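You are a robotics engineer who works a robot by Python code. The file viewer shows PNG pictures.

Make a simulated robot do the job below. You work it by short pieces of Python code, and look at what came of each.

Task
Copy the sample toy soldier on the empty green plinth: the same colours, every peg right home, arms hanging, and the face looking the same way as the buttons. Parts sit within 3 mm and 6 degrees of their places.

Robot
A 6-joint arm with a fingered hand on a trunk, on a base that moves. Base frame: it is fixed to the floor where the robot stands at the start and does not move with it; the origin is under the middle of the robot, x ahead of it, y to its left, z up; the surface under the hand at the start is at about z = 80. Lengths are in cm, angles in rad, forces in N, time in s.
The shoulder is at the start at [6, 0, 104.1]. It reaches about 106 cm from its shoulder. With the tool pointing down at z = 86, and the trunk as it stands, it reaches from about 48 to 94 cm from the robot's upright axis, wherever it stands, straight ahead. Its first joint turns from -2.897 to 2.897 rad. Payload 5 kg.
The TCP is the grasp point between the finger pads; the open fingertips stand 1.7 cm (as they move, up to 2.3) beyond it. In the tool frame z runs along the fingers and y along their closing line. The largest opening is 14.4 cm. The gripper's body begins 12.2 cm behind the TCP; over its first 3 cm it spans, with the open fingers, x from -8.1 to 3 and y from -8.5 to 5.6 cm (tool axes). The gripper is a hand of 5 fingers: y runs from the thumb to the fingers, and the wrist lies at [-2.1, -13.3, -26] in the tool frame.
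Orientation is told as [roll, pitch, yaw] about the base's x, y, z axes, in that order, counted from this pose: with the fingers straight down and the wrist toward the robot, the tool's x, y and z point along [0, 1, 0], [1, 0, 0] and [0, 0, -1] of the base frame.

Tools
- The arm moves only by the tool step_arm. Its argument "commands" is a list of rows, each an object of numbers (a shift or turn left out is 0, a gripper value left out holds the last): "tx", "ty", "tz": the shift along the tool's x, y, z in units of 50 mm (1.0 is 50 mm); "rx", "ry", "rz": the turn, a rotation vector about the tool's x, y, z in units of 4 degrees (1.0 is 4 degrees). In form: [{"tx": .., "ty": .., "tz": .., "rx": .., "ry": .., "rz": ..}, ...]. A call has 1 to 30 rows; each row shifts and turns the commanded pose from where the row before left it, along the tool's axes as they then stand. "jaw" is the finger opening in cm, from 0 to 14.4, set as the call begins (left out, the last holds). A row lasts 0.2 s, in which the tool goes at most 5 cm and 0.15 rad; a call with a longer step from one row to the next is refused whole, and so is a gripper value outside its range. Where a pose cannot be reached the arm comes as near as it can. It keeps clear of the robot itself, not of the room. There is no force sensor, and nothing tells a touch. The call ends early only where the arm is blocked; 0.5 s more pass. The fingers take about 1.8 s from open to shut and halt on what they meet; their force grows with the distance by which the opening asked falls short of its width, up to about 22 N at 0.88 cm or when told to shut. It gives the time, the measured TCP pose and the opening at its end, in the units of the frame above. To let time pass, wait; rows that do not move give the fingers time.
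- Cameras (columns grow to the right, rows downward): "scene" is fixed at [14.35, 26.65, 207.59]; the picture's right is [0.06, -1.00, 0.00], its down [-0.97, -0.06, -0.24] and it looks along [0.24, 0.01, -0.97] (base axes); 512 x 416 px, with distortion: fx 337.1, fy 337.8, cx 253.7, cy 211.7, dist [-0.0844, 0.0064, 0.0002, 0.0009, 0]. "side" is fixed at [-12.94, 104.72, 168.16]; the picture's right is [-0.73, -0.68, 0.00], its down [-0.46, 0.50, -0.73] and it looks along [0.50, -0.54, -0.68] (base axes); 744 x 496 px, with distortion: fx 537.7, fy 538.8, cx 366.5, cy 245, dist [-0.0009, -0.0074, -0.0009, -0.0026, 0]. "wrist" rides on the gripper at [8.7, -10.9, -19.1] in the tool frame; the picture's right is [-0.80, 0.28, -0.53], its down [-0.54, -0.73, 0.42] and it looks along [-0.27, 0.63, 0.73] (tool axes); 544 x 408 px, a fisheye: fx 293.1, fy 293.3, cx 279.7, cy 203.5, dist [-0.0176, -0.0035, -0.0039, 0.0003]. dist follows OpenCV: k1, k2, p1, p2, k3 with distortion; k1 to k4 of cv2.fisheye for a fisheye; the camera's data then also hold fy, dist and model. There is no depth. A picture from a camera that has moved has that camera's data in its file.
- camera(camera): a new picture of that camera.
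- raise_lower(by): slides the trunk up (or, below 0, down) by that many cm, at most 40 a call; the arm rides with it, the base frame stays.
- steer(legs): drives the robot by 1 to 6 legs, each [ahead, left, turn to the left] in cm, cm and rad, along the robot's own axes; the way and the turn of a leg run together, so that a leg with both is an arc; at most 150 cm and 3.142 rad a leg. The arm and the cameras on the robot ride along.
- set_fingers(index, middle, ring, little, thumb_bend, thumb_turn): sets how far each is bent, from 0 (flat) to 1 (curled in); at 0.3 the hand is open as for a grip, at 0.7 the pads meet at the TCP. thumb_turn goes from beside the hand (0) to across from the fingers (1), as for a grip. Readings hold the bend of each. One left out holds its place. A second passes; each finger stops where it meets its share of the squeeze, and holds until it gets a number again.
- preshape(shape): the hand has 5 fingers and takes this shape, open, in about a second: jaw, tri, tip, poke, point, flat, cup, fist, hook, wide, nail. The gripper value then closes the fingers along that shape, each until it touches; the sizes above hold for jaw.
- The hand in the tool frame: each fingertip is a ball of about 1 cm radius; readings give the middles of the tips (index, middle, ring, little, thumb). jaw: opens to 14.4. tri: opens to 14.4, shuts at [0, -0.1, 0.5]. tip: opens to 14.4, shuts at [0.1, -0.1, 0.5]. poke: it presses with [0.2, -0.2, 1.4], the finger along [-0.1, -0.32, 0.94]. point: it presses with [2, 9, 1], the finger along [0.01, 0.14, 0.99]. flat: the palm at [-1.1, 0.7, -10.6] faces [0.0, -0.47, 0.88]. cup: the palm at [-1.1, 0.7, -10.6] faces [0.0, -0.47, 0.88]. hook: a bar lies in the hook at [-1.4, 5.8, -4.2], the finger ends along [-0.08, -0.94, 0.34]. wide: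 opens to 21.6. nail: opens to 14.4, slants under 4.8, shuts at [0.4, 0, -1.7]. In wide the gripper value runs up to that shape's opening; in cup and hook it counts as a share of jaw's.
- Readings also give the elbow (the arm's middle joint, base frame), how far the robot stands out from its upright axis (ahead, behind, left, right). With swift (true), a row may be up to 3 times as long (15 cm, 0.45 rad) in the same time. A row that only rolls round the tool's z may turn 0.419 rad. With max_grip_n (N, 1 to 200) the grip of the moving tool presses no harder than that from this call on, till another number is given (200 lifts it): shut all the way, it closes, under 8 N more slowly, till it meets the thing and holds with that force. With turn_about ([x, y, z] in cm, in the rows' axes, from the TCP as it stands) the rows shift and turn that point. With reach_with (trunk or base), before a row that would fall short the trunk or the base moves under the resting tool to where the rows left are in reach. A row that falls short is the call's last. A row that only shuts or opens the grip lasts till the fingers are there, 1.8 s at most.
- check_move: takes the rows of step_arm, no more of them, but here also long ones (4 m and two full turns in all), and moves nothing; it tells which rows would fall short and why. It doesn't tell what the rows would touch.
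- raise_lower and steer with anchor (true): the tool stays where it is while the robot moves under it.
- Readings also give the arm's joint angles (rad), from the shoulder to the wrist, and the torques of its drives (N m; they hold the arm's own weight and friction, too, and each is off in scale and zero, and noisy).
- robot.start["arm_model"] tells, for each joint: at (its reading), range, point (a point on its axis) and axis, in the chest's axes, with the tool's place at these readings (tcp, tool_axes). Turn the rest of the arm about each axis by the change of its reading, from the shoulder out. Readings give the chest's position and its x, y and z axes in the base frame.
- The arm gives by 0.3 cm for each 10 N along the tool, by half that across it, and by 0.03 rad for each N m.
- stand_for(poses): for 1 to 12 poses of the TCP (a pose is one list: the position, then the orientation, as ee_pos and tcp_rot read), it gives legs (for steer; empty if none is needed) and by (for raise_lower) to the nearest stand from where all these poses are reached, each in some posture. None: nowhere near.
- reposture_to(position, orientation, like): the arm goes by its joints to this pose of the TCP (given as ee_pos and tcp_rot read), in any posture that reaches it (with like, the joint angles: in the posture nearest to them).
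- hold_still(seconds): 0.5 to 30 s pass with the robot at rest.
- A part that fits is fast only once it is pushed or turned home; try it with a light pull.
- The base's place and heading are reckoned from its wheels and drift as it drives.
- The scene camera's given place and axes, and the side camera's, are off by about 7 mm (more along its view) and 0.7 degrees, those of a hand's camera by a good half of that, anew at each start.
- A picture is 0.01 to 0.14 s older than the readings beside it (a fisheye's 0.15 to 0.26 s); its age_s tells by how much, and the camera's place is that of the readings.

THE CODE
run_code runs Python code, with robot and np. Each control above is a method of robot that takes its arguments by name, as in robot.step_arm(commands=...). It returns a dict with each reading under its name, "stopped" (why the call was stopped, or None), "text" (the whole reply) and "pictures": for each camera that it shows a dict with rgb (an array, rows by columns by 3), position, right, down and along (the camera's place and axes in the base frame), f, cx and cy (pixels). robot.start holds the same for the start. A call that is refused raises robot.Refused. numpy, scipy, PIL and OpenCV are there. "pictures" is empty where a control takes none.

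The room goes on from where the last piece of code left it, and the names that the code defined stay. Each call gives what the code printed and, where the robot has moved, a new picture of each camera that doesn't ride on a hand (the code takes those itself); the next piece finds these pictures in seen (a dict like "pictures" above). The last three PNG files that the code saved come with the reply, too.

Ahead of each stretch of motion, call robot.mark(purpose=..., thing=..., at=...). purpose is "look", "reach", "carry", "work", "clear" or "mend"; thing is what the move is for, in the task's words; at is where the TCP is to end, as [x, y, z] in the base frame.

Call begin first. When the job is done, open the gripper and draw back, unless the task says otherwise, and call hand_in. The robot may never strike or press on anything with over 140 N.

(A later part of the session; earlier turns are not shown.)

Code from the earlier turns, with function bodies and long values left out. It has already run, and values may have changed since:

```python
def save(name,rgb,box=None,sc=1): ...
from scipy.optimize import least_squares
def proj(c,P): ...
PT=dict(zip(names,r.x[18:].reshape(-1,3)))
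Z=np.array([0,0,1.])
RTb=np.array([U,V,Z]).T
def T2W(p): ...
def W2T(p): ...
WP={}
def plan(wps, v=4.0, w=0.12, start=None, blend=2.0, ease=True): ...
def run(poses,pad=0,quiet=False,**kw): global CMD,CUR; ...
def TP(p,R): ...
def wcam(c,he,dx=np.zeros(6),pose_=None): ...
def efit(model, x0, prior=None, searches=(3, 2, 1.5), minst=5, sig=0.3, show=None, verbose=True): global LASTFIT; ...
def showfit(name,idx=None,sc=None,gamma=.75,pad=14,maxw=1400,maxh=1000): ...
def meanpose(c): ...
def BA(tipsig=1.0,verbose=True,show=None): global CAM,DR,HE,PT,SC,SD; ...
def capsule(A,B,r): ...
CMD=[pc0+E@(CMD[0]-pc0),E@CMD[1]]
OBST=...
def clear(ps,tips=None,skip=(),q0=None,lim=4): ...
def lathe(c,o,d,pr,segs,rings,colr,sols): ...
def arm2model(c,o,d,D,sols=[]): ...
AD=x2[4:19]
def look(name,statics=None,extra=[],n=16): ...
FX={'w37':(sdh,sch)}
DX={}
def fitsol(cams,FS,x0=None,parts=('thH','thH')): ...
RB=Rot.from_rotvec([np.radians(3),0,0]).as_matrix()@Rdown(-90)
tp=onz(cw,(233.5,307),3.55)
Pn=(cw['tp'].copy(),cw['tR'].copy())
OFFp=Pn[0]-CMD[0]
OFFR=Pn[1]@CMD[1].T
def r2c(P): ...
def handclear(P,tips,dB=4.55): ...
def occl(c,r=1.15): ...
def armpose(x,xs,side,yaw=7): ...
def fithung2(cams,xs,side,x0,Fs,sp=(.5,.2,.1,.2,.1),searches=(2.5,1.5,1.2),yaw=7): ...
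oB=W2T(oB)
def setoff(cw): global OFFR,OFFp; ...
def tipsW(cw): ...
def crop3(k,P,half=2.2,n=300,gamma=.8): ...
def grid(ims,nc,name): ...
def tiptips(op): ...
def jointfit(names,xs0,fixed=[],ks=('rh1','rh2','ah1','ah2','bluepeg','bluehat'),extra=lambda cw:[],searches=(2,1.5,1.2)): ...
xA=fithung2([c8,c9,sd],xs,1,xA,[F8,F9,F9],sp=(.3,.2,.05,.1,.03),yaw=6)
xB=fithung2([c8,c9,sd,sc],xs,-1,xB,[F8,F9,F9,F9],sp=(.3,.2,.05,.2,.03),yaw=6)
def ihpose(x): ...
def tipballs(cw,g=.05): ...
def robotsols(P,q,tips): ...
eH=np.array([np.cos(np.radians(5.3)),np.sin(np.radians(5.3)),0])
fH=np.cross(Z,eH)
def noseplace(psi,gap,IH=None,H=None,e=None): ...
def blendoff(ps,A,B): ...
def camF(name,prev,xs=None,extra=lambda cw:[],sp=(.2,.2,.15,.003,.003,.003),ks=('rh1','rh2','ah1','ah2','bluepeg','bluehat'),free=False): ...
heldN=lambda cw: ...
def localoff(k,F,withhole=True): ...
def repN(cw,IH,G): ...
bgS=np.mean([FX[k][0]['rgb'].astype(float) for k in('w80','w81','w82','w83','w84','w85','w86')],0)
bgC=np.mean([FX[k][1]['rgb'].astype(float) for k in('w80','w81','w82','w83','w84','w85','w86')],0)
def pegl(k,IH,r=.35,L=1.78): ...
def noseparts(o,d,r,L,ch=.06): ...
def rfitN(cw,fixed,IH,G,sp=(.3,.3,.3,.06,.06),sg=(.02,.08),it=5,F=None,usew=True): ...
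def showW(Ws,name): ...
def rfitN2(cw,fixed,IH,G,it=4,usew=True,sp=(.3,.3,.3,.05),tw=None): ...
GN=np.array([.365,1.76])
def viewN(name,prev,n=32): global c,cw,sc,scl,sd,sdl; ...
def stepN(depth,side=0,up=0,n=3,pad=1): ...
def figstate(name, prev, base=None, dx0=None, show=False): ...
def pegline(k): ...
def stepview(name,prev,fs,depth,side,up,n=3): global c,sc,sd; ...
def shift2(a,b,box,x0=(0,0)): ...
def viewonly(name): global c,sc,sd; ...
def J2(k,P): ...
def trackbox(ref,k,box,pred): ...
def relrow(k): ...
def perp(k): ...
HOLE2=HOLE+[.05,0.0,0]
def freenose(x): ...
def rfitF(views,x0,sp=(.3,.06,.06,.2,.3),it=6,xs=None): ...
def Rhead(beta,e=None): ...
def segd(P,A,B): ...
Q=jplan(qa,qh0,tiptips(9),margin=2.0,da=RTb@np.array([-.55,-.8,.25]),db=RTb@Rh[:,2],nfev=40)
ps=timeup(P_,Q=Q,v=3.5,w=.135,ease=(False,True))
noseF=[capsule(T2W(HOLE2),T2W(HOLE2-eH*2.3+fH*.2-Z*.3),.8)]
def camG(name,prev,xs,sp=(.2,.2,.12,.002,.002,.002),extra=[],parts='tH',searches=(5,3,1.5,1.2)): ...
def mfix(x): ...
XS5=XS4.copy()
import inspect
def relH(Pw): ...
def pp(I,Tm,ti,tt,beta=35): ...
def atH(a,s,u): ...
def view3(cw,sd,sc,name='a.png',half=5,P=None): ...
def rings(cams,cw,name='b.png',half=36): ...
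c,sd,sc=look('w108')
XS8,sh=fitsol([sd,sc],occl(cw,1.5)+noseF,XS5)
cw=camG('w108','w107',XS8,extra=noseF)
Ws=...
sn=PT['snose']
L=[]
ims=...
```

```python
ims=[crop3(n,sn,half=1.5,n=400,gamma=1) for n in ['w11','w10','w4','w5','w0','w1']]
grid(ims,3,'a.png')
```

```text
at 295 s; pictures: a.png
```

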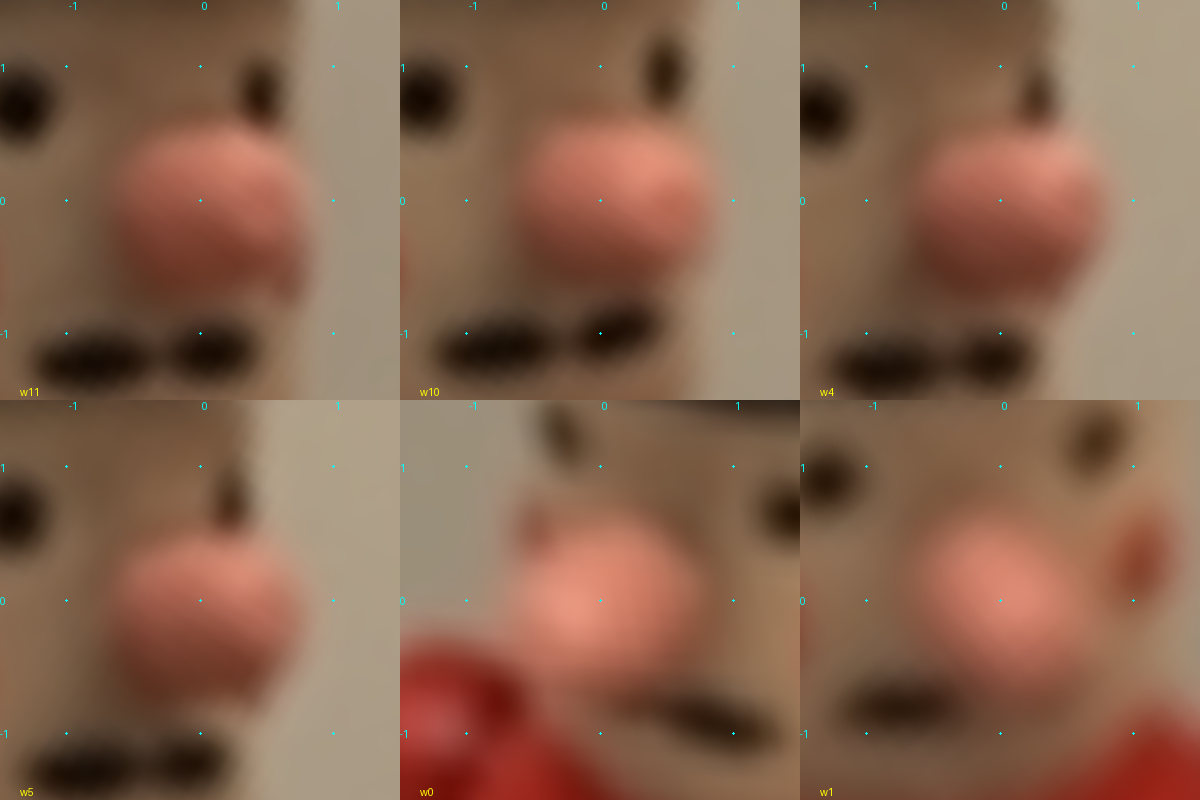

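```python
PRN=[(0.02,-1.392),(.25,-1.39),(.63,-.85),(.62,-.22),(.42,0),(.02,.001)]
PRo=[(r_,-z_) for r_,z_ in PRN][::-1]   # along outward axis
def dout(yaw,up): return RTb@np.array([-np.cos(yaw)*np.cos(up),-np.sin(yaw)*np.cos(up),np.sin(up)])
def noseL(k,C,d,F=[]):
    o=C-d*.65
    return lathe(k,o,d,PRo,[(1,2),(2,4),(3,4)],[(1,24),(2,24),(3,24),(4,16)],[],F)
def chroma(k):
    k=dict(k);I=k['rgb'].astype(float);s=I.sum(2)+10;g=np.clip((I[...,0]-I[...,1])/s*900,0,255);k['rgb']=np.repeat(g[...,None],3,2).astype(np.uint8);k.pop('_f',None);return k
names=['w11','w10','w4','w5','w0','w1'];KS=[chroma(CAM[n]) for n in names]
for up0 in (0,.35):
    def m(x):
        L=[]
        for i,k in enumerate(KS):
            v=sn-np.array(k['position']);v/=np.linalg.norm(v);ex=np.cross(v,Z);ex/=np.linalg.norm(ex);ey=np.cross(ex,v)
            L.append(noseL(k,sn+ex*x[2+2*i]+ey*x[3+2*i],dout(x[0],x[1])))
        return L
    x,s=efit(m,np.r_[0,up0,np.zeros(12)],prior=lambda x:x[2:]/.2,searches=(2,1.5,1.2),minst=4)
    print(np.degrees(x[:2]),np.degrees(s[:2]))
showfit('a.png',pad=5)
KM=[chroma(k) for k in (cw,sd)]
C0=T2W(atH(-.8,0,-.1))
for up0 in (0,.35):
    def m(x):
        L=[]
        for i,k in enumerate((cw,sd)):
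            v=C0-np.array(k['position']);v/=np.linalg.norm(v);ex=np.cross(v,Z);ex/=np.linalg.norm(ex);ey=np.cross(ex,v)
            L.append(noseL(k,C0+ex*x[2+2*i]+ey*x[3+2*i],dout(x[0],x[1])))
        return L
    x,s=efit(m,np.r_[0.09,up0,np.zeros(4)],prior=lambda x:x[2:]/.2,searches=(2,1.5,1.2),minst=4)
    print(np.degrees(x[:2]),np.degrees(s[:2]))
showfit('b.png',pad=5)
```

```text
n 328 med|r| px 0.24 x [ 0.044  0.044  0.069  0.097  0.174  0.02   0.066 -0.081  0.042 -0.105  0.203  0.015 -0.104  0.106] sd [0.035 0.042 0.027 0.03  0.021 0.036 0.021 0.024 0.018 0.024 0.029 0.032 0.032 0.034]
[2.52686778 2.54215973] [2.00189886 2.39532595]
n 325 med|r| px 0.26 x [ 0.022  0.283  0.059 -0.019  0.089  0.017  0.066 -0.083  0.039 -0.059  0.206  0.058 -0.098  0.116] sd [0.033 0.017 0.022 0.028 0.031 0.02  0.022 0.024 0.022 0.028 0.034 0.036 0.037 0.032]
[ 1.27338701 16.2070541 ] [1.90264449 0.99474288]
n 121 med|r| px 0.18 x [ 0.131  0.114  0.071 -0.045  0.122  0.045] sd [0.035 0.051 0.013 0.016 0.024 0.025]
[7.48120225 6.51737309] [2.00867386 2.93771356]
n 120 med|r| px 0.19 x [ 0.115  0.129  0.069 -0.043  0.122  0.044] sd [0.037 0.051 0.013 0.016 0.024 0.024]
[6.58100307 7.36581636] [2.13049137 2.89685479]
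at 295 s; pictures: a.png, b.png
```

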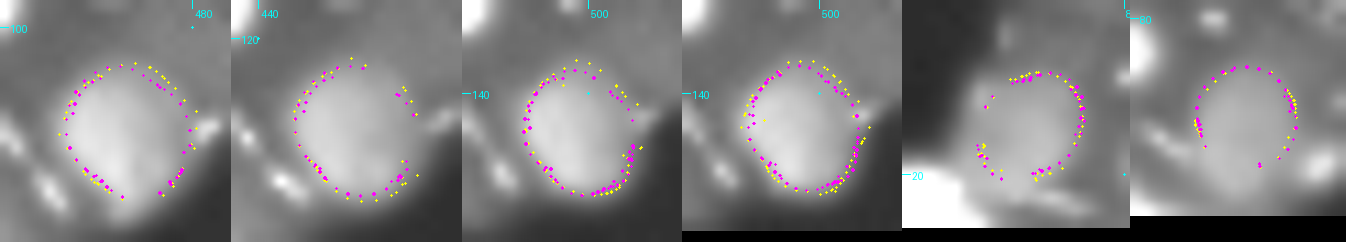

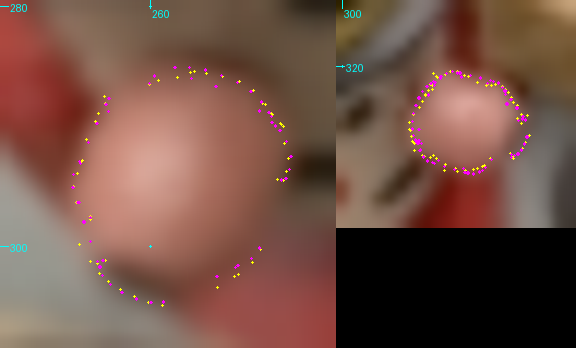

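```python
t=np.array(CUR['fingertips'])
P4=pp(atH(6.1,0.0,-.2),atH(-2.8,-.05,.15),t[0],t[4])
print(handclear(P4,tiptips(6.6)))
r=run(plan([r2c(P4)],v=.2,w=.025,ease=False),pad=0,quiet=True)
r=run([tuple(CMD)],pad=2,jaw=5.4,max_grip_n=12)
c,sd,sc=look('w109')
XS9,sh=fitsol([sd,sc],occl(cw,1.5)+noseF,XS5)
cw=camG('w109','w108',XS9,extra=noseF)
setoff(cw)
print([relH(t).round(2) for t in tipsW(cw)])
view3(cw,sd,sc,half=5,P=T2W(atH(-.5,0,0)))
xf3,Ws=rfitF([(cw,None,tipballs(cw)),(sd,bgS,tipballs(cw)),(sc,bgC,tipballs(cw))],np.array([1.65,0,-.15,0,0.]),sp=(.3,.3,.3,.005,.005),xs=XS9)
ims=[]
for nm in ('w108','w109'):
    P=T2W(atH(-.8,0,-.1))
    ims+= [crop3(CAM[nm],P,half=1.8,n=400,gamma=1),crop3(FX[nm][0],P,half=1.8,n=400,gamma=1),crop3(FX[nm][1],P,half=1.8,n=400,gamma=1)]
grid(ims,3,'b.png')
```

```text
(np.float64(0.23), array([0.1, 4.3, 0.6]), array([4.83, 2.3 ]))
  rows 3 meas-cmd T [-0.51  0.32 -0.63] rot [-0.0021  0.003   0.006 ]
t 297.7 stop None pos [33.45, 71.71, 100.28] T [ -0.99   0.19 100.28] rot [0.96, 0.011, 0.306] open 5.67
  q [0.419, 0.435, 0.0, 1.545, 0.641, 1.63, -1.234] tau [0.65, -27.27, 0.07, -13.62, 2.62, 1.76, -0.13] chest [-31.28, 69.18, 96.12]
  bend [0.54, 0.99, 1.0, 1.0, 0.55, 1.0] tips [[-0.11, 3.91, 0.55], [-1.19, -0.49, -7.89], [-3.6, -0.91, -9.07], [-5.27, -0.92, -9.78], [0.04, -4.02, 0.37]]
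  rows 3 meas-cmd T [-0.54  0.35 -0.58] rot [-0.0028 -0.      0.006 ]
soldier [-0.19   0.361 89.516  0.011 -0.033  0.021 -0.006  0.342  0.05 ] shoulder centre [-0.39   0.296 95.643] sd [0.041 0.044 0.033 0.006 0.007]
n 214 med|r| px 0.24 x [ 0.402 -0.247 -0.025 -0.002  0.003 -0.001] sd [0.016 0.027 0.026 0.002 0.002 0.002]
w109 TCP [ -0.644  -0.147 100.279] -cmd [-0.19  0.01 -0.58]
real-cmd [-0.19  0.01 -0.58] [-0.0035  0.0032  0.0045]
[array([ 5.73, -0.07, -0.16]), array([-2.2 , -0.06,  0.18])]
rms [np.float64(7.19), np.float64(13.96), np.float64(10.05)] depth 1.87 side -0.12 up -0.11 yaw -0.0 droop -0.0 sd [0.021 0.017 0.022 0.005 0.005] | nose end: out 1.28 side -0.12 up -0.11
at 298 s; pictures: scene, side, a.png, b.png
```

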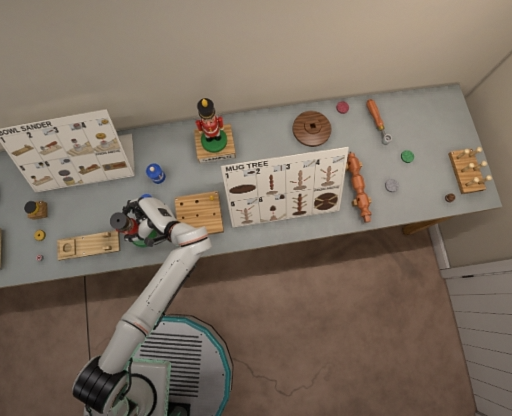

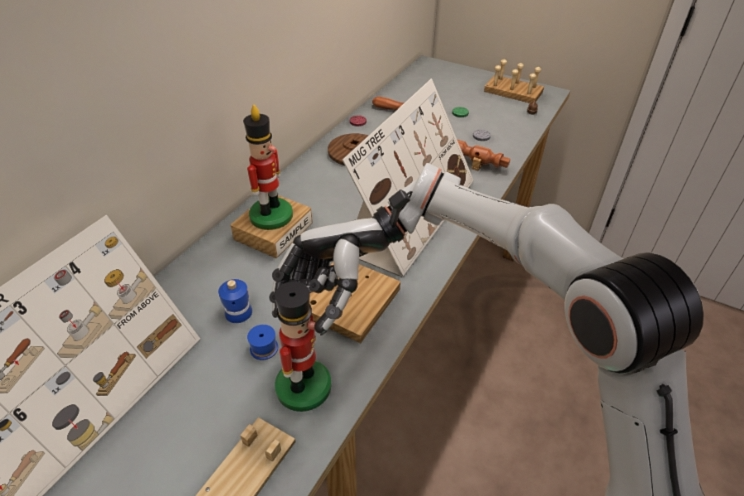

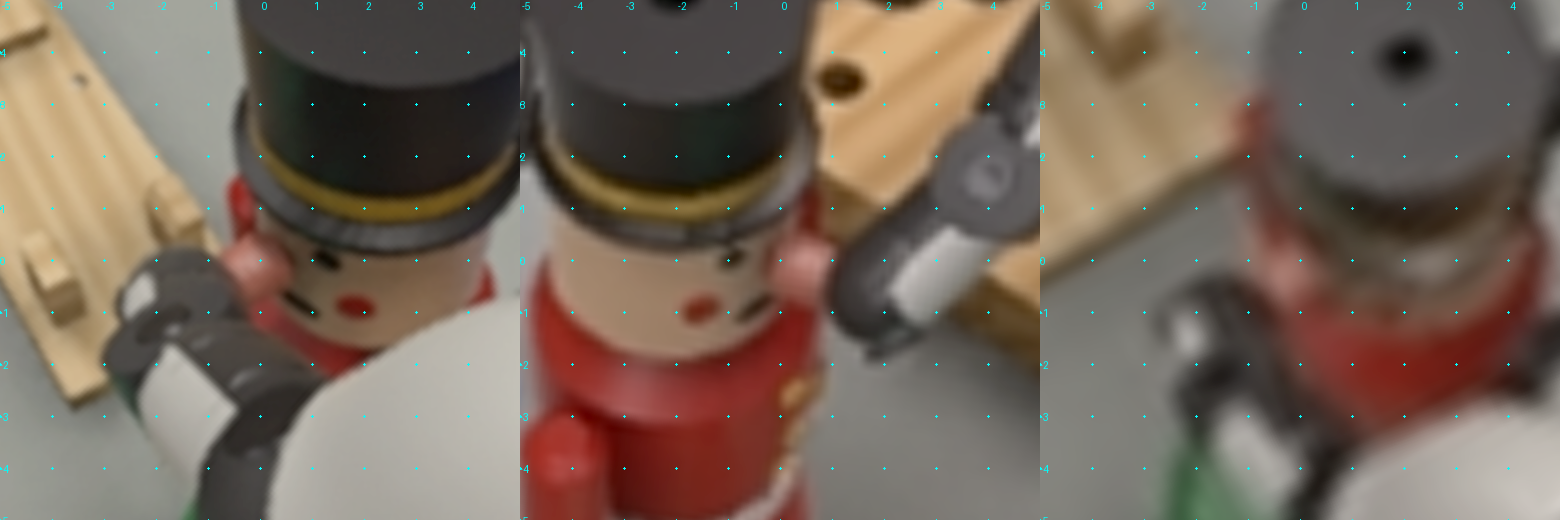

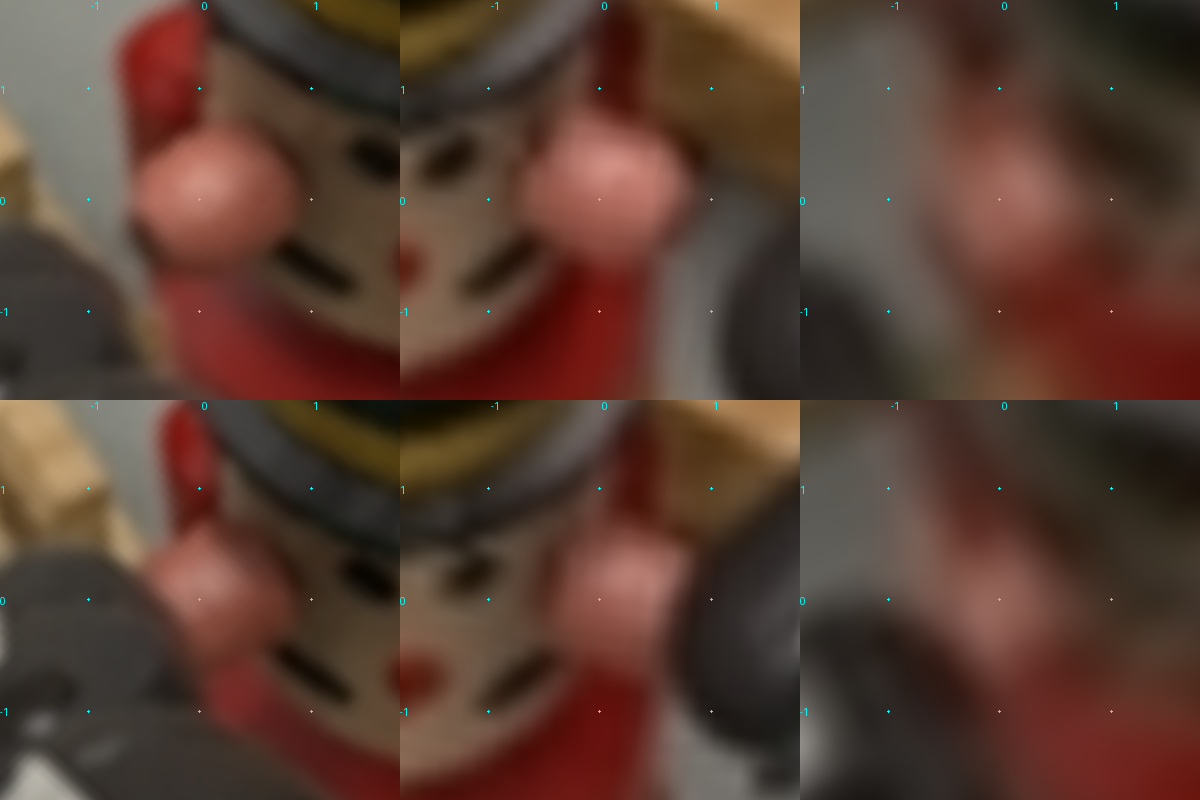

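```python
from scipy import ndimage as ndi
def rect(k,P,half=3,n=300):
    v=P-np.array(k['position']);v/=np.linalg.norm(v);ex=np.cross(v,Z);ex/=np.linalg.norm(ex);ey=np.cross(ex,v)
    g=(np.arange(n)+.5)/n*2*half-half;Q=P+g[None,:,None]*ex-g[:,None,None]*ey;uv=proj(k,Q.reshape(-1,3))
    I=np.stack([ndi.map_coordinates(k['rgb'][...,j].astype(float),[uv[:,1],uv[:,0]],order=3,mode='nearest') for j in range(3)],-1).reshape(n,n,3)
    return I,ex,ey,g
VW=[('S',CAM[n],sn) for n in ['w11','w10','w4','w0','w1']]+[('S',FX['w108'][0],sn)]+[('M',CAM['w108'],C0),('M',FX['w108'][0],C0)]
ims=[]
for f,k,P in VW:
    im=crop3(k,P,half=2.8,n=448,gamma=.9);ims.append(im)
grid(ims,4,'a.png')
```

```text
at 298 s; pictures: a.png
```

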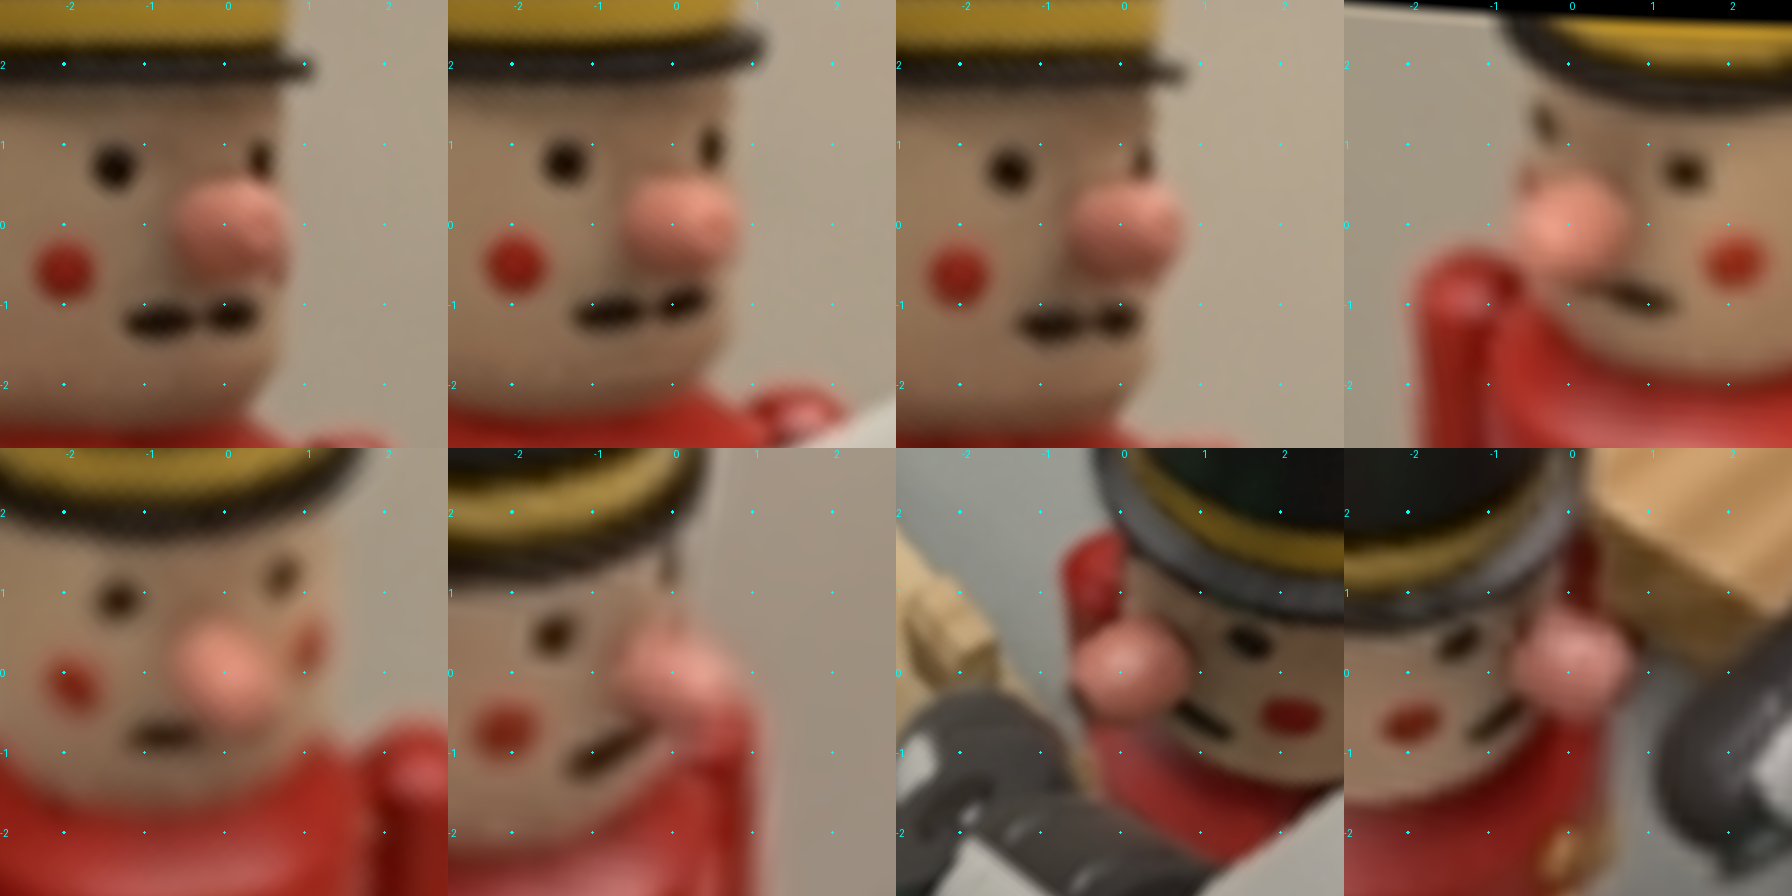

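```python
D_=[dict(eL=(115,167),eR=(260,160),cL=(64,270),n=(231,229)),dict(eL=(565,163),eR=(711,148),cL=(517,266),n=(682,224)),dict(eL=(1010,172),eR=(1143,163),cL=(959,277),n=(1126,231)),dict(eR=(1686,172),eL=(1545,122),cR=(1734,264),n=(1569,226)),dict(eL=(119,600),eR=(281,578),cL=(73,687),cR=(310,648),n=(223,673)),dict(eL=(553,636),cL=(504,732),n=(674,679)),dict(eR=(1249,641),cR=(1291,717),n=(1130,667)),dict(eL=(1459,642),cL=(1411,724),n=(1573,664))]
def resf(x):
    ae,he,ac,hcx=x[:4];r=[]
    for i,((f,k,P),D) in enumerate(zip(VW,D_)):
        yaw,rn,hn=x[4:7] if f=='S' else x[7:10]
        v=P-np.array(k['position']);v/=np.linalg.norm(v);ex=np.cross(v,Z);ex/=np.linalg.norm(ex);ey=np.cross(ex,v)
        pt=lambda a,rr,h:RTb@np.array([-rr*np.cos(yaw+a),-rr*np.sin(yaw+a),h])
        M=dict(eL=pt(-ae,2.42,he),eR=pt(ae,2.42,he),cL=pt(-ac,2.42,hcx),cR=pt(ac,2.42,hcx),n=pt(0,rn,hn));ctr=M['n'];dist=np.linalg.norm(P-np.array(k['position']))
        e=[]
        for key,(u,w) in D.items():
            ob=np.array([(u-224-448*(i%4))/80,-(w-224-448*(i//4))/80]);q=M[key]-ctr;e.append(np.array([q@ex,q@ey])*dist/(dist+q@v)-ob)
        e=np.array(e);r.append((e-e.mean(0)).ravel()/.03)
    r.append([(x[6])/.001]);return np.concatenate(r)
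r_=least_squares(resf,[.4,.8,.7,-.5,0,3,0,.1,3,0]);print(r_.x.round(3),np.sqrt(np.diag(np.linalg.inv(r_.jac.T@r_.jac))).round(3),r_.fun.std())
print('yaws',np.degrees(r_.x[[4,7]]))
```

```text
[ 0.462  0.724  0.726 -0.604  0.001  3.164 -0.     0.083  3.138 -0.09 ] [0.005 0.018 0.006 0.02  0.01  0.028 0.001 0.018 0.037 0.054] 0.456679537130868
yaws [0.05452708 4.75358173]
at 298 s; pictures: none, as the robot has not moved
```

```python
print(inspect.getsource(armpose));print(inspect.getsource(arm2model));print(AD)
oB,dB_,nB=armpose(xB,XS5,-1,6)[:3]
print(W2T(oB).round(2),(RTb.T@dB_).round(3))
e6=np.array([np.cos(np.radians(6)),np.sin(np.radians(6)),0]);f6=np.cross(Z,e6)
sB=XS5[:3]+Z*6.13+f6*-3.85
ballB0=sB-Z*5.9-e6*.72
print(sB,ballB0)
tp=tiptips(7.6)
def thumbpose(Tm,R,tt): return TP(Tm-R@np.array(tt),R)
RB=Rhead(35,e6)
PB0=thumbpose(ballB0-e6*2.6-f6*.2,RB,tp[4])
Pn=(cw['tp'],cw['tR'])
pT=W2T(Pn[0]);pB=W2T(PB0[0]);print(pT,pB)
wp=[TP(pT-fH*2.2+Z*.1,RTb.T@Pn[1]),TP(pT-fH*4.6-Z*2.0+eH*.3,RB),TP(pB-f6*.9+Z*3-e6*.5,RB),PB0]
ps=plan(wp,v=2.6,w=.06,start=Pn,blend=1.5)
for P in ps: print(W2T(P[0]).round(1),handclear(P,tp,3.85))
OBST['noseon']=lambda P: segd(P,HOLE2,HOLE2-eH*.8)-.65
Q=clear(ps,tp);print(Q[-1].round(2))
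```

```text
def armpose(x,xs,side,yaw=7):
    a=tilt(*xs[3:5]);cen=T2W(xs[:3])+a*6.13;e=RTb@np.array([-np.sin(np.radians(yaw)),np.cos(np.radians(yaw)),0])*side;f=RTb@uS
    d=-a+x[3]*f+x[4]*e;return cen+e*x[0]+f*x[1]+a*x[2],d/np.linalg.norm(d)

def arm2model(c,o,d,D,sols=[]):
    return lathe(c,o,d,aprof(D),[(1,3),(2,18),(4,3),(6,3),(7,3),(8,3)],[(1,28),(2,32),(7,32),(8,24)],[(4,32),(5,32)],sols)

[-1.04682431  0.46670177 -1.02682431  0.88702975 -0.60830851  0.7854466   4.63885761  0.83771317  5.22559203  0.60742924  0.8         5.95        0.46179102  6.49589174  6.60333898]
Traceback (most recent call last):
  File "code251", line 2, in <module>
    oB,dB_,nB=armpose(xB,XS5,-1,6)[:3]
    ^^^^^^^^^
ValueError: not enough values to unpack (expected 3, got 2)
at 298 s; pictures: none, as the robot has not moved
```

```python
oB,dB_=armpose(xB,XS5,-1,6)
print(W2T(oB).round(2),(RTb.T@dB_).round(3),'ball',W2T(oB+dB_*5.95).round(2))
e6=np.array([np.cos(np.radians(6)),np.sin(np.radians(6)),0]);f6=np.cross(Z,e6)
sB=XS5[:3]+Z*6.13+f6*-3.85
ballB0=sB-Z*6.0-e6*.72
print(sB,ballB0)
tp=tiptips(7.6)
def thumbpose(Tm,R,tt): return TP(Tm-R@np.array(tt),R)
RB=Rhead(35,e6)
PB0=thumbpose(ballB0-e6*2.5-f6*.05,RB,tp[4])
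Pn=(cw['tp'],cw['tR'])
pT=W2T(Pn[0]);pB=W2T(PB0[0]);print(pT,pB)
wp=[TP(pT-fH*2.2+Z*.1,RTb.T@Pn[1]),TP(pT-fH*4.6-Z*2.0+eH*.3,RB),TP(pB-f6*.9+Z*3-e6*.5,RB),PB0]
ps=plan(wp,v=2.6,w=.06,start=Pn,blend=1.5)
for P in ps: print(W2T(P[0]).round(1),handclear(P,tp,3.85))
OBST['noseon']=lambda P: segd(P,HOLE2,HOLE2-eH*.8)-.65
Q=clear(ps,tp);print(Q[-1].round(2))
```

```text
[ 0.33 -3.51 95.52] [-0.141  0.042 -0.989] ball [-0.51 -3.26 89.64]
[ 0.20849168 -3.51298237 95.66881307] [-0.50756408 -3.58824287 89.66881307]
[ -0.64437452  -0.14742505 100.27937768] [ 1.95587942 -3.7790856  89.88596486]
[ -0.5  -1.3 100.3] (np.float64(0.97), array([0.1, 4.8, 0.6]), array([5.91, 3.82]))
[-0.2 -3.3 99.5] (np.float64(1.92), array([0.1, 4.8, 0.6]), array([7.01, 3.63]))
[ 0.2 -4.5 97.7] (np.float64(2.59), array([0.1, 4.8, 0.6]), array([7.69, 3.03]))
[ 0.8 -4.7 95.5] (np.float64(2.35), array([ 0. , -4.9,  0.4]), array([7.56, 2.59]))
[ 1.4 -4.6 93.2] (np.float64(1.98), array([ 0. , -4.9,  0.4]), array([7.3 , 2.01]))
[ 1.8 -4.1 91. ] (np.float64(1.61), array([ 0. , -4.9,  0.4]), array([6.69, 1.51]))
[ 2.  -3.8 89.9] (np.float64(1.03), array([ 0. , -4.9,  0.4]), array([6.31, 1.31]))
end q [ 0.43  0.69  1.42  0.67  1.6  -1.37] max step [0.02 0.05 0.06 0.03 0.04 0.04] min|q6| 1.60 err 0.0000 
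  clear: {'soldier': (0.4, 'row0', 'finger'), 'armB': (1.3, 'row6', 'thumb1'), 'noseon': (0.8, 'row0', 'thumb1')}
[ 0.43  0.69  0.    1.42  0.67  1.6  -1.37]
at 298 s; pictures: none, as the robot has not moved
```

```python
r=run([tuple(CMD)],pad=1,jaw=4.9,max_grip_n=15)
c,sd,sc=look('w110')
robot.mark(purpose='reach',thing='arm',at=PB0[0].round(1).tolist())
A_=(OFFp.copy(),OFFR.copy());B_=(RTb@np.array([-.4,0,-.57]),OFFR.copy())
r=run([tuple(CMD)]+blendoff(ps,A_,B_),pad=1,jaw=7.6,max_grip_n=200)
c,sd,sc=look('w111')
XS10,sh=fitsol([sd,sc],occl(wcam(c,HE,DX['w105']),1.3)+[capsule(T2W(HOLE2),T2W(HOLE2-eH*.8),.8)],XS5)
save('b.png',c['rgb'],sc=2)
P=T2W(atH(-.8,0,-.1))
grid([crop3(k,P,half=2.5,n=400,gamma=1) for k in (FX['w108'][0],FX['w110'][0],sd,sc)],4,'a.png')
```

```text
t 303.1 stop None pos [33.5, 71.73, 100.38] T [ -0.94   0.19 100.38] rot [0.959, 0.013, 0.305] open 5.54
  q [0.419, 0.435, 0.0, 1.545, 0.641, 1.63, -1.234] tau [0.73, -27.07, 0.11, -13.78, 2.51, 1.72, -0.12] chest [-31.28, 69.18, 96.12]
  bend [0.54, 1.0, 1.0, 1.0, 0.55, 1.0] tips [[0.01, 3.83, 0.58], [-1.22, -0.24, -8.3], [-3.61, -0.66, -9.36], [-5.31, -0.75, -9.99], [0.0, -3.93, 0.4]]
  rows 2 meas-cmd T [-0.48  0.36 -0.48] rot [-0.004   0.0019  0.005 ]
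t 311.0 stop None pos [37.09, 69.08, 89.72] T [ 1.99 -3.18 89.72] rot [0.964, -0.005, 0.322] open 7.64
  q [0.438, 0.681, 0.0, 1.443, 0.688, 1.595, -1.381] tau [0.77, -31.65, 0.03, -13.55, 2.65, 2.21, 0.01] chest [-31.26, 69.17, 96.12]
  bend [0.48, 0.93, 0.95, 0.96, 0.49, 1.0] tips [[0.02, 4.79, 0.53], [-1.13, -0.55, -6.7], [-3.55, -1.03, -7.93], [-5.07, -1.2, -8.92], [-0.02, -4.85, 0.4]]
  rows 9 meas-cmd T [-0.37  0.6  -0.74] rot [ 0.001  -0.0014  0.0018]
soldier [-0.179  0.272 89.456  0.002 -0.005  0.073  0.041  0.102 -0.02 ] shoulder centre [-0.209  0.263 95.586] sd [0.029 0.035 0.026 0.005 0.004]
at 311 s; pictures: scene, side, b.png, a.png
```

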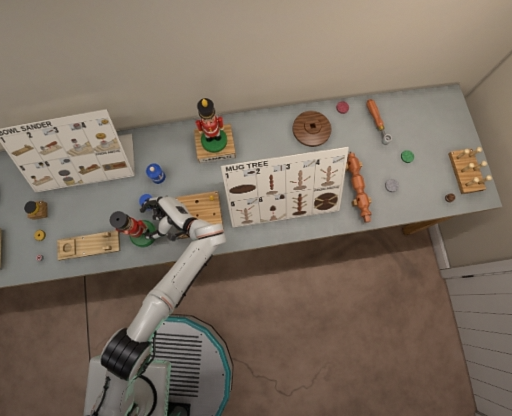

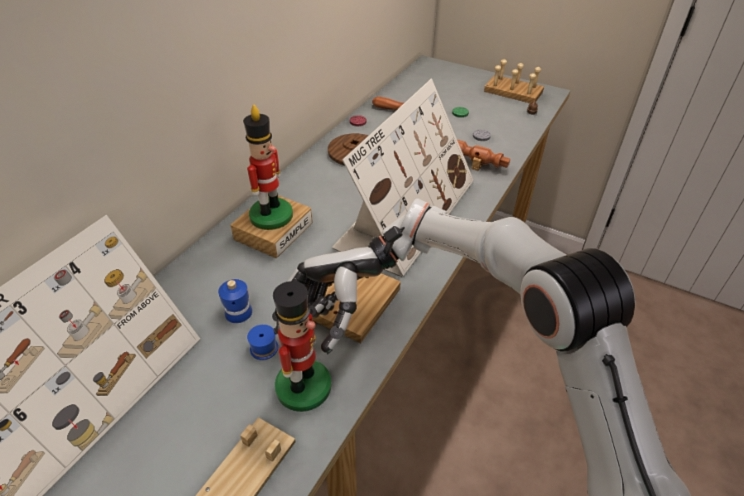

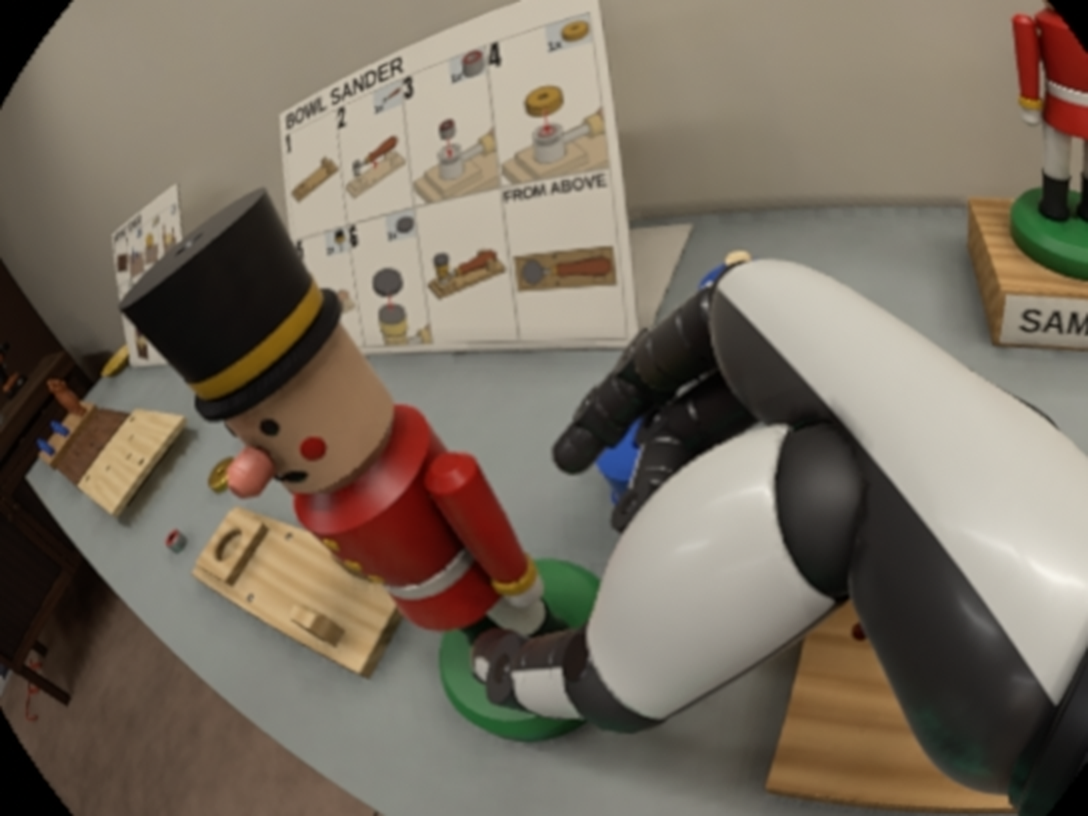

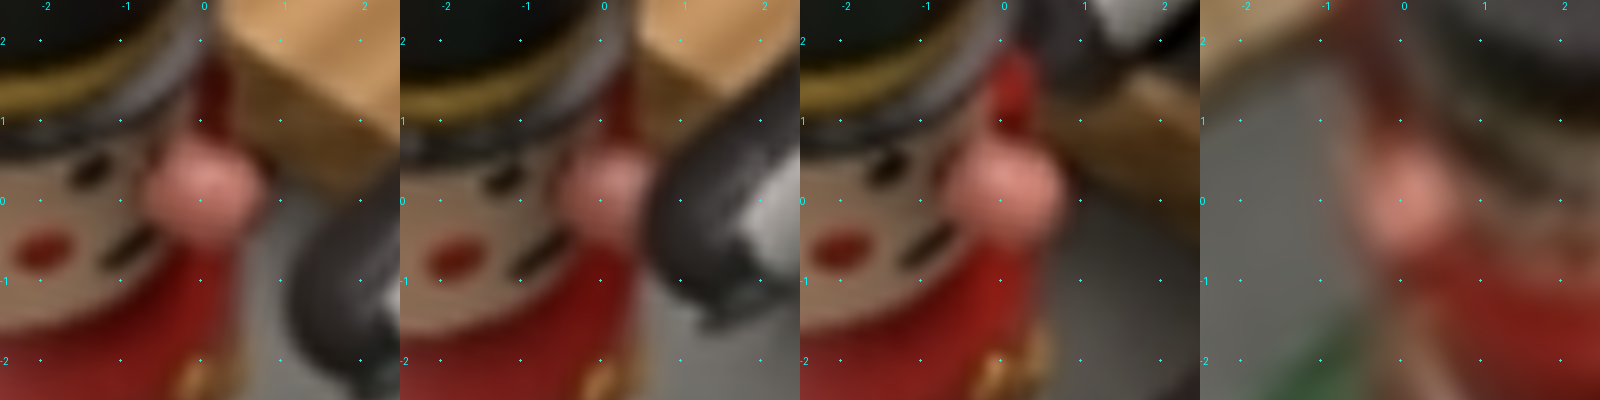

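```python
noseF2=[capsule(T2W(HOLE2),T2W(HOLE2-eH*.8),.8)]
DX['w111']=DX['w105'].copy();meanpose(WP['w111'])
cw=camG('w111','w105',XS10,extra=noseF2,parts='thH')
XS10=jointfit(['w111'],XS10,[(sd,occl(cw)+noseF2),(sc,occl(cw)+noseF2)],ks=('rh1','rh2','ah1','ah2'),extra=lambda c:noseF2);showfit('a.png',idx=[0])
cw=CAM['w111'];setoff(cw);F=occl(cw,1.)
for sp in [(.3,.2,.05,.2,.03),(.3,.2,.05,.2,.005)]:
    xB2=fithung2([cw,sd,sc],XS10,-1,[3.8,0.05,-.13,-.06,0],[F,F,F],sp=sp,yaw=6,searches=(3,2,1.5,1.2))
showfit('b.png')
xA2=fithung2([sd,sc],XS10,1,xA,[F,F],sp=(.3,.2,.05,.1,.03),yaw=6)
oB,dB_=armpose(xB2,XS10,-1,6);print('ball',W2T(oB+dB_*5.95).round(2),'thumb',W2T(tipsW(cw)[1]).round(2))
```

```text
n 318 med|r| px 0.25 x [ 0.055 -0.428  0.073 -0.004  0.008 -0.001] sd [0.015 0.02  0.009 0.001 0.001 0.002]
w111 TCP [ 1.867 -3.655 89.754] -cmd [-0.49  0.12 -0.7 ]
w111 [ 0.072 -0.379  0.089 -0.003  0.005 -0.001] TCP [ 1.89 -3.61 89.77]
fig [-0.178  0.305 89.476  0.     0.     0.001  0.039  0.    -0.068] sd [0.016 0.021 0.022 0.003 0.002 0.026 0.05  0.021 0.029]
real-cmd [-0.46  0.17 -0.69] [0.     0.0052 0.0015]
side -1 axis dist 3.84 du 0.01 dz 0.04 swing(back+) -5.0 splay(out+) -1.4 sd [0.026 0.023 0.026 0.004 0.005]
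side -1 axis dist 3.84 du 0.01 dz 0.04 swing(back+) -5.0 splay(out+) -1.4 sd [0.026 0.023 0.027 0.004 0.005]
side 1 axis dist 3.72 du 0.00 dz -0.26 swing(back+) 1.4 splay(out+) -1.3 sd [0.049 0.041 0.094 0.009 0.011]
ball [-0.3  -3.43 89.72] thumb [-2.96 -3.79 89.53]
at 311 s; pictures: a.png, b.png
```

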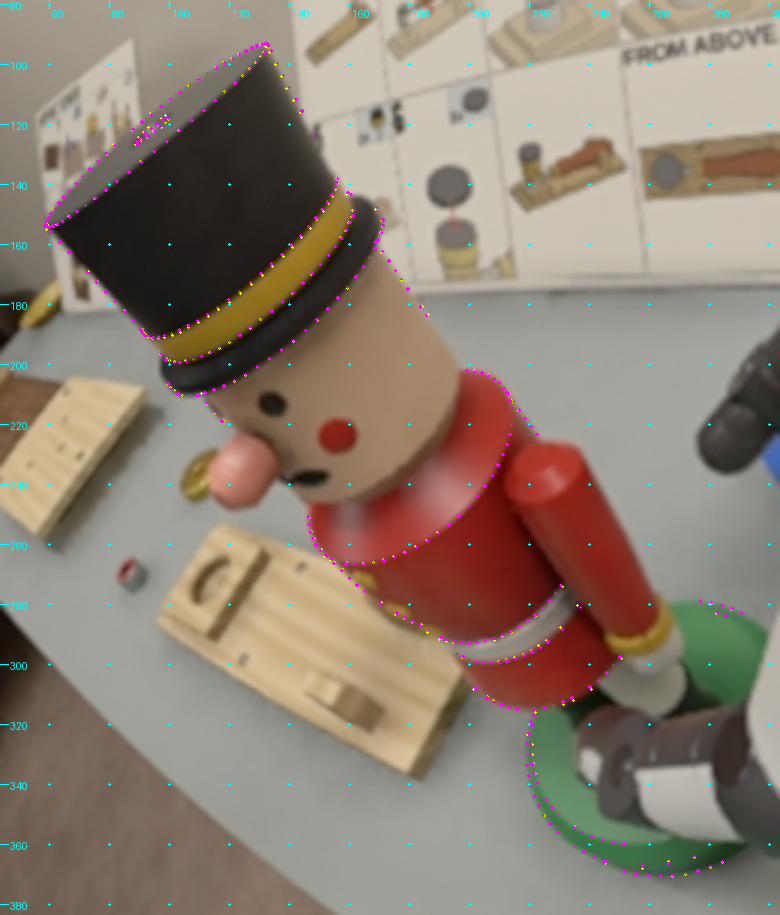

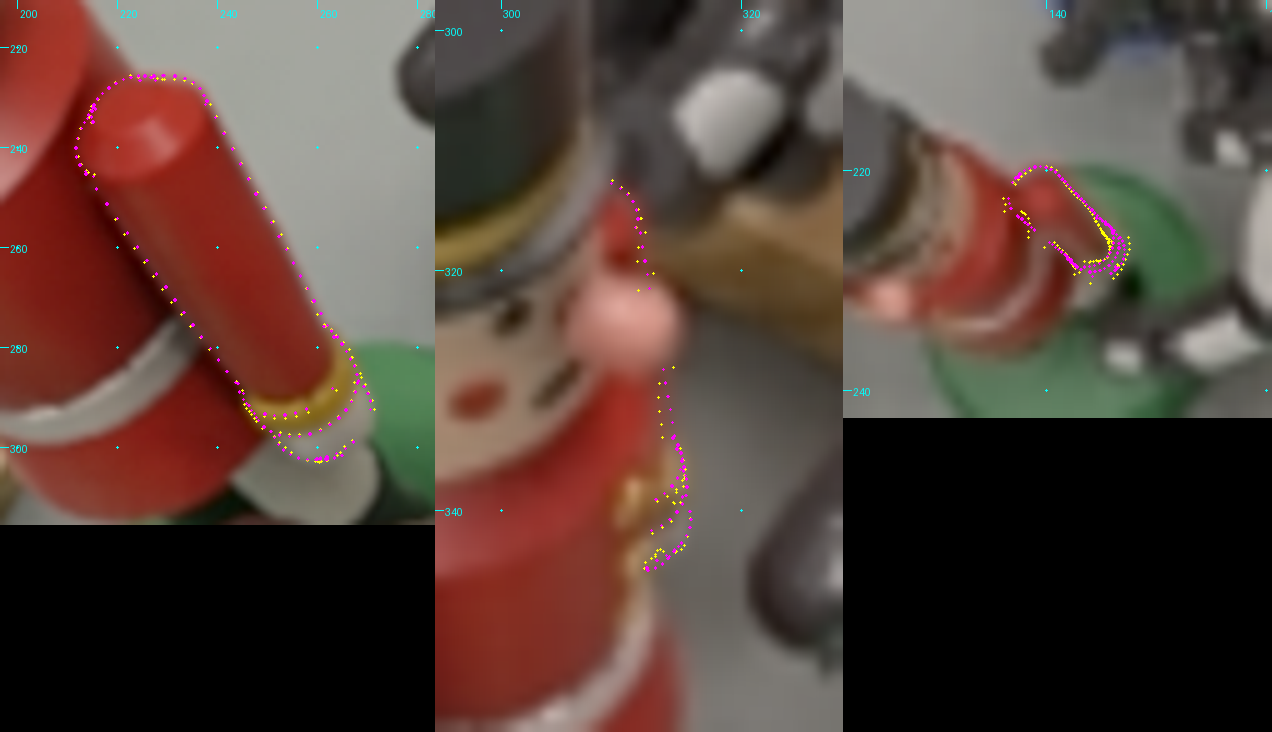

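```python
P0=(cw['tp'],cw['tR']);PB1=(P0[0]+RTb@(e6*1.3-f6*.1+Z*.1),P0[1])
robot.mark(purpose='work',thing='arm',at=PB1[0].round(1).tolist())
ps=[(P0[0]+(PB1[0]-P0[0])*f,P0[1]) for f in (.35,.6,.78,.91,1)]
r=run([r2c(P) for P in ps],pad=1)
c,sd,sc=look('w112')
cw=camG('w112','w111',XS10,extra=noseF2,parts='thH')
XS11=jointfit(['w112'],XS10,[(sd,occl(cw)+noseF2),(sc,occl(cw)+noseF2)],ks=('rh1','rh2','ah1','ah2'),extra=lambda c:noseF2)
cw=CAM['w112'];setoff(cw);F=occl(cw,1.)
xB3=fithung2([cw,sd,sc],XS11,-1,[3.84,0.01,0,-.01,-.02],[F,F,F],sp=(.3,.2,.05,.2,.01),yaw=6,searches=(3,2,1.5,1.2))
showfit('b.png')
oB,dB_=armpose(xB3,XS11,-1,6);print('ball',W2T(oB+dB_*5.95).round(2),'thumb',W2T(tipsW(cw)[1]).round(2))
```

```text
t 312.2 stop None pos [38.32, 69.04, 89.87] T [ 3.18 -3.48 89.87] rot [0.962, -0.005, 0.322] open 7.64
  q [0.428, 0.707, 0.0, 1.395, 0.686, 1.595, -1.356] tau [0.28, -31.78, -0.06, -13.67, 2.77, 2.23, 0.03] chest [-31.25, 69.17, 96.12]
  bend [0.48, 0.93, 0.95, 0.96, 0.49, 1.0] tips [[0.02, 4.79, 0.53], [-1.13, -0.55, -6.7], [-3.55, -1.03, -7.93], [-5.07, -1.2, -8.92], [-0.02, -4.85, 0.4]]
  rows 6 meas-cmd T [-0.48  0.26 -0.69] rot [-0.001  -0.0016  0.0018]
n 319 med|r| px 0.21 x [-0.047 -0.296 -0.026 -0.004  0.005 -0.001] sd [0.013 0.021 0.008 0.001 0.001 0.002]
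w112 TCP [ 3.08  -3.693 89.875] -cmd [-0.58  0.05 -0.68]
w112 [-0.039 -0.291 -0.007 -0.005  0.003 -0.   ] TCP [ 3.09 -3.69 89.89]
fig [-0.185  0.305 89.486 -0.001 -0.    -0.019  0.027  0.    -0.072] sd [0.016 0.021 0.02  0.003 0.002 0.024 0.044 0.02  0.029]
real-cmd [-0.57  0.05 -0.66] [-0.0038  0.0034  0.0016]
side -1 axis dist 3.84 du 0.03 dz 0.05 swing(back+) -2.5 splay(out+) -3.0 sd [0.027 0.022 0.029 0.005 0.006]
ball [-0.04 -3.23 89.73] thumb [-1.77 -3.87 89.65]
at 312 s; pictures: scene, side, b.png
```

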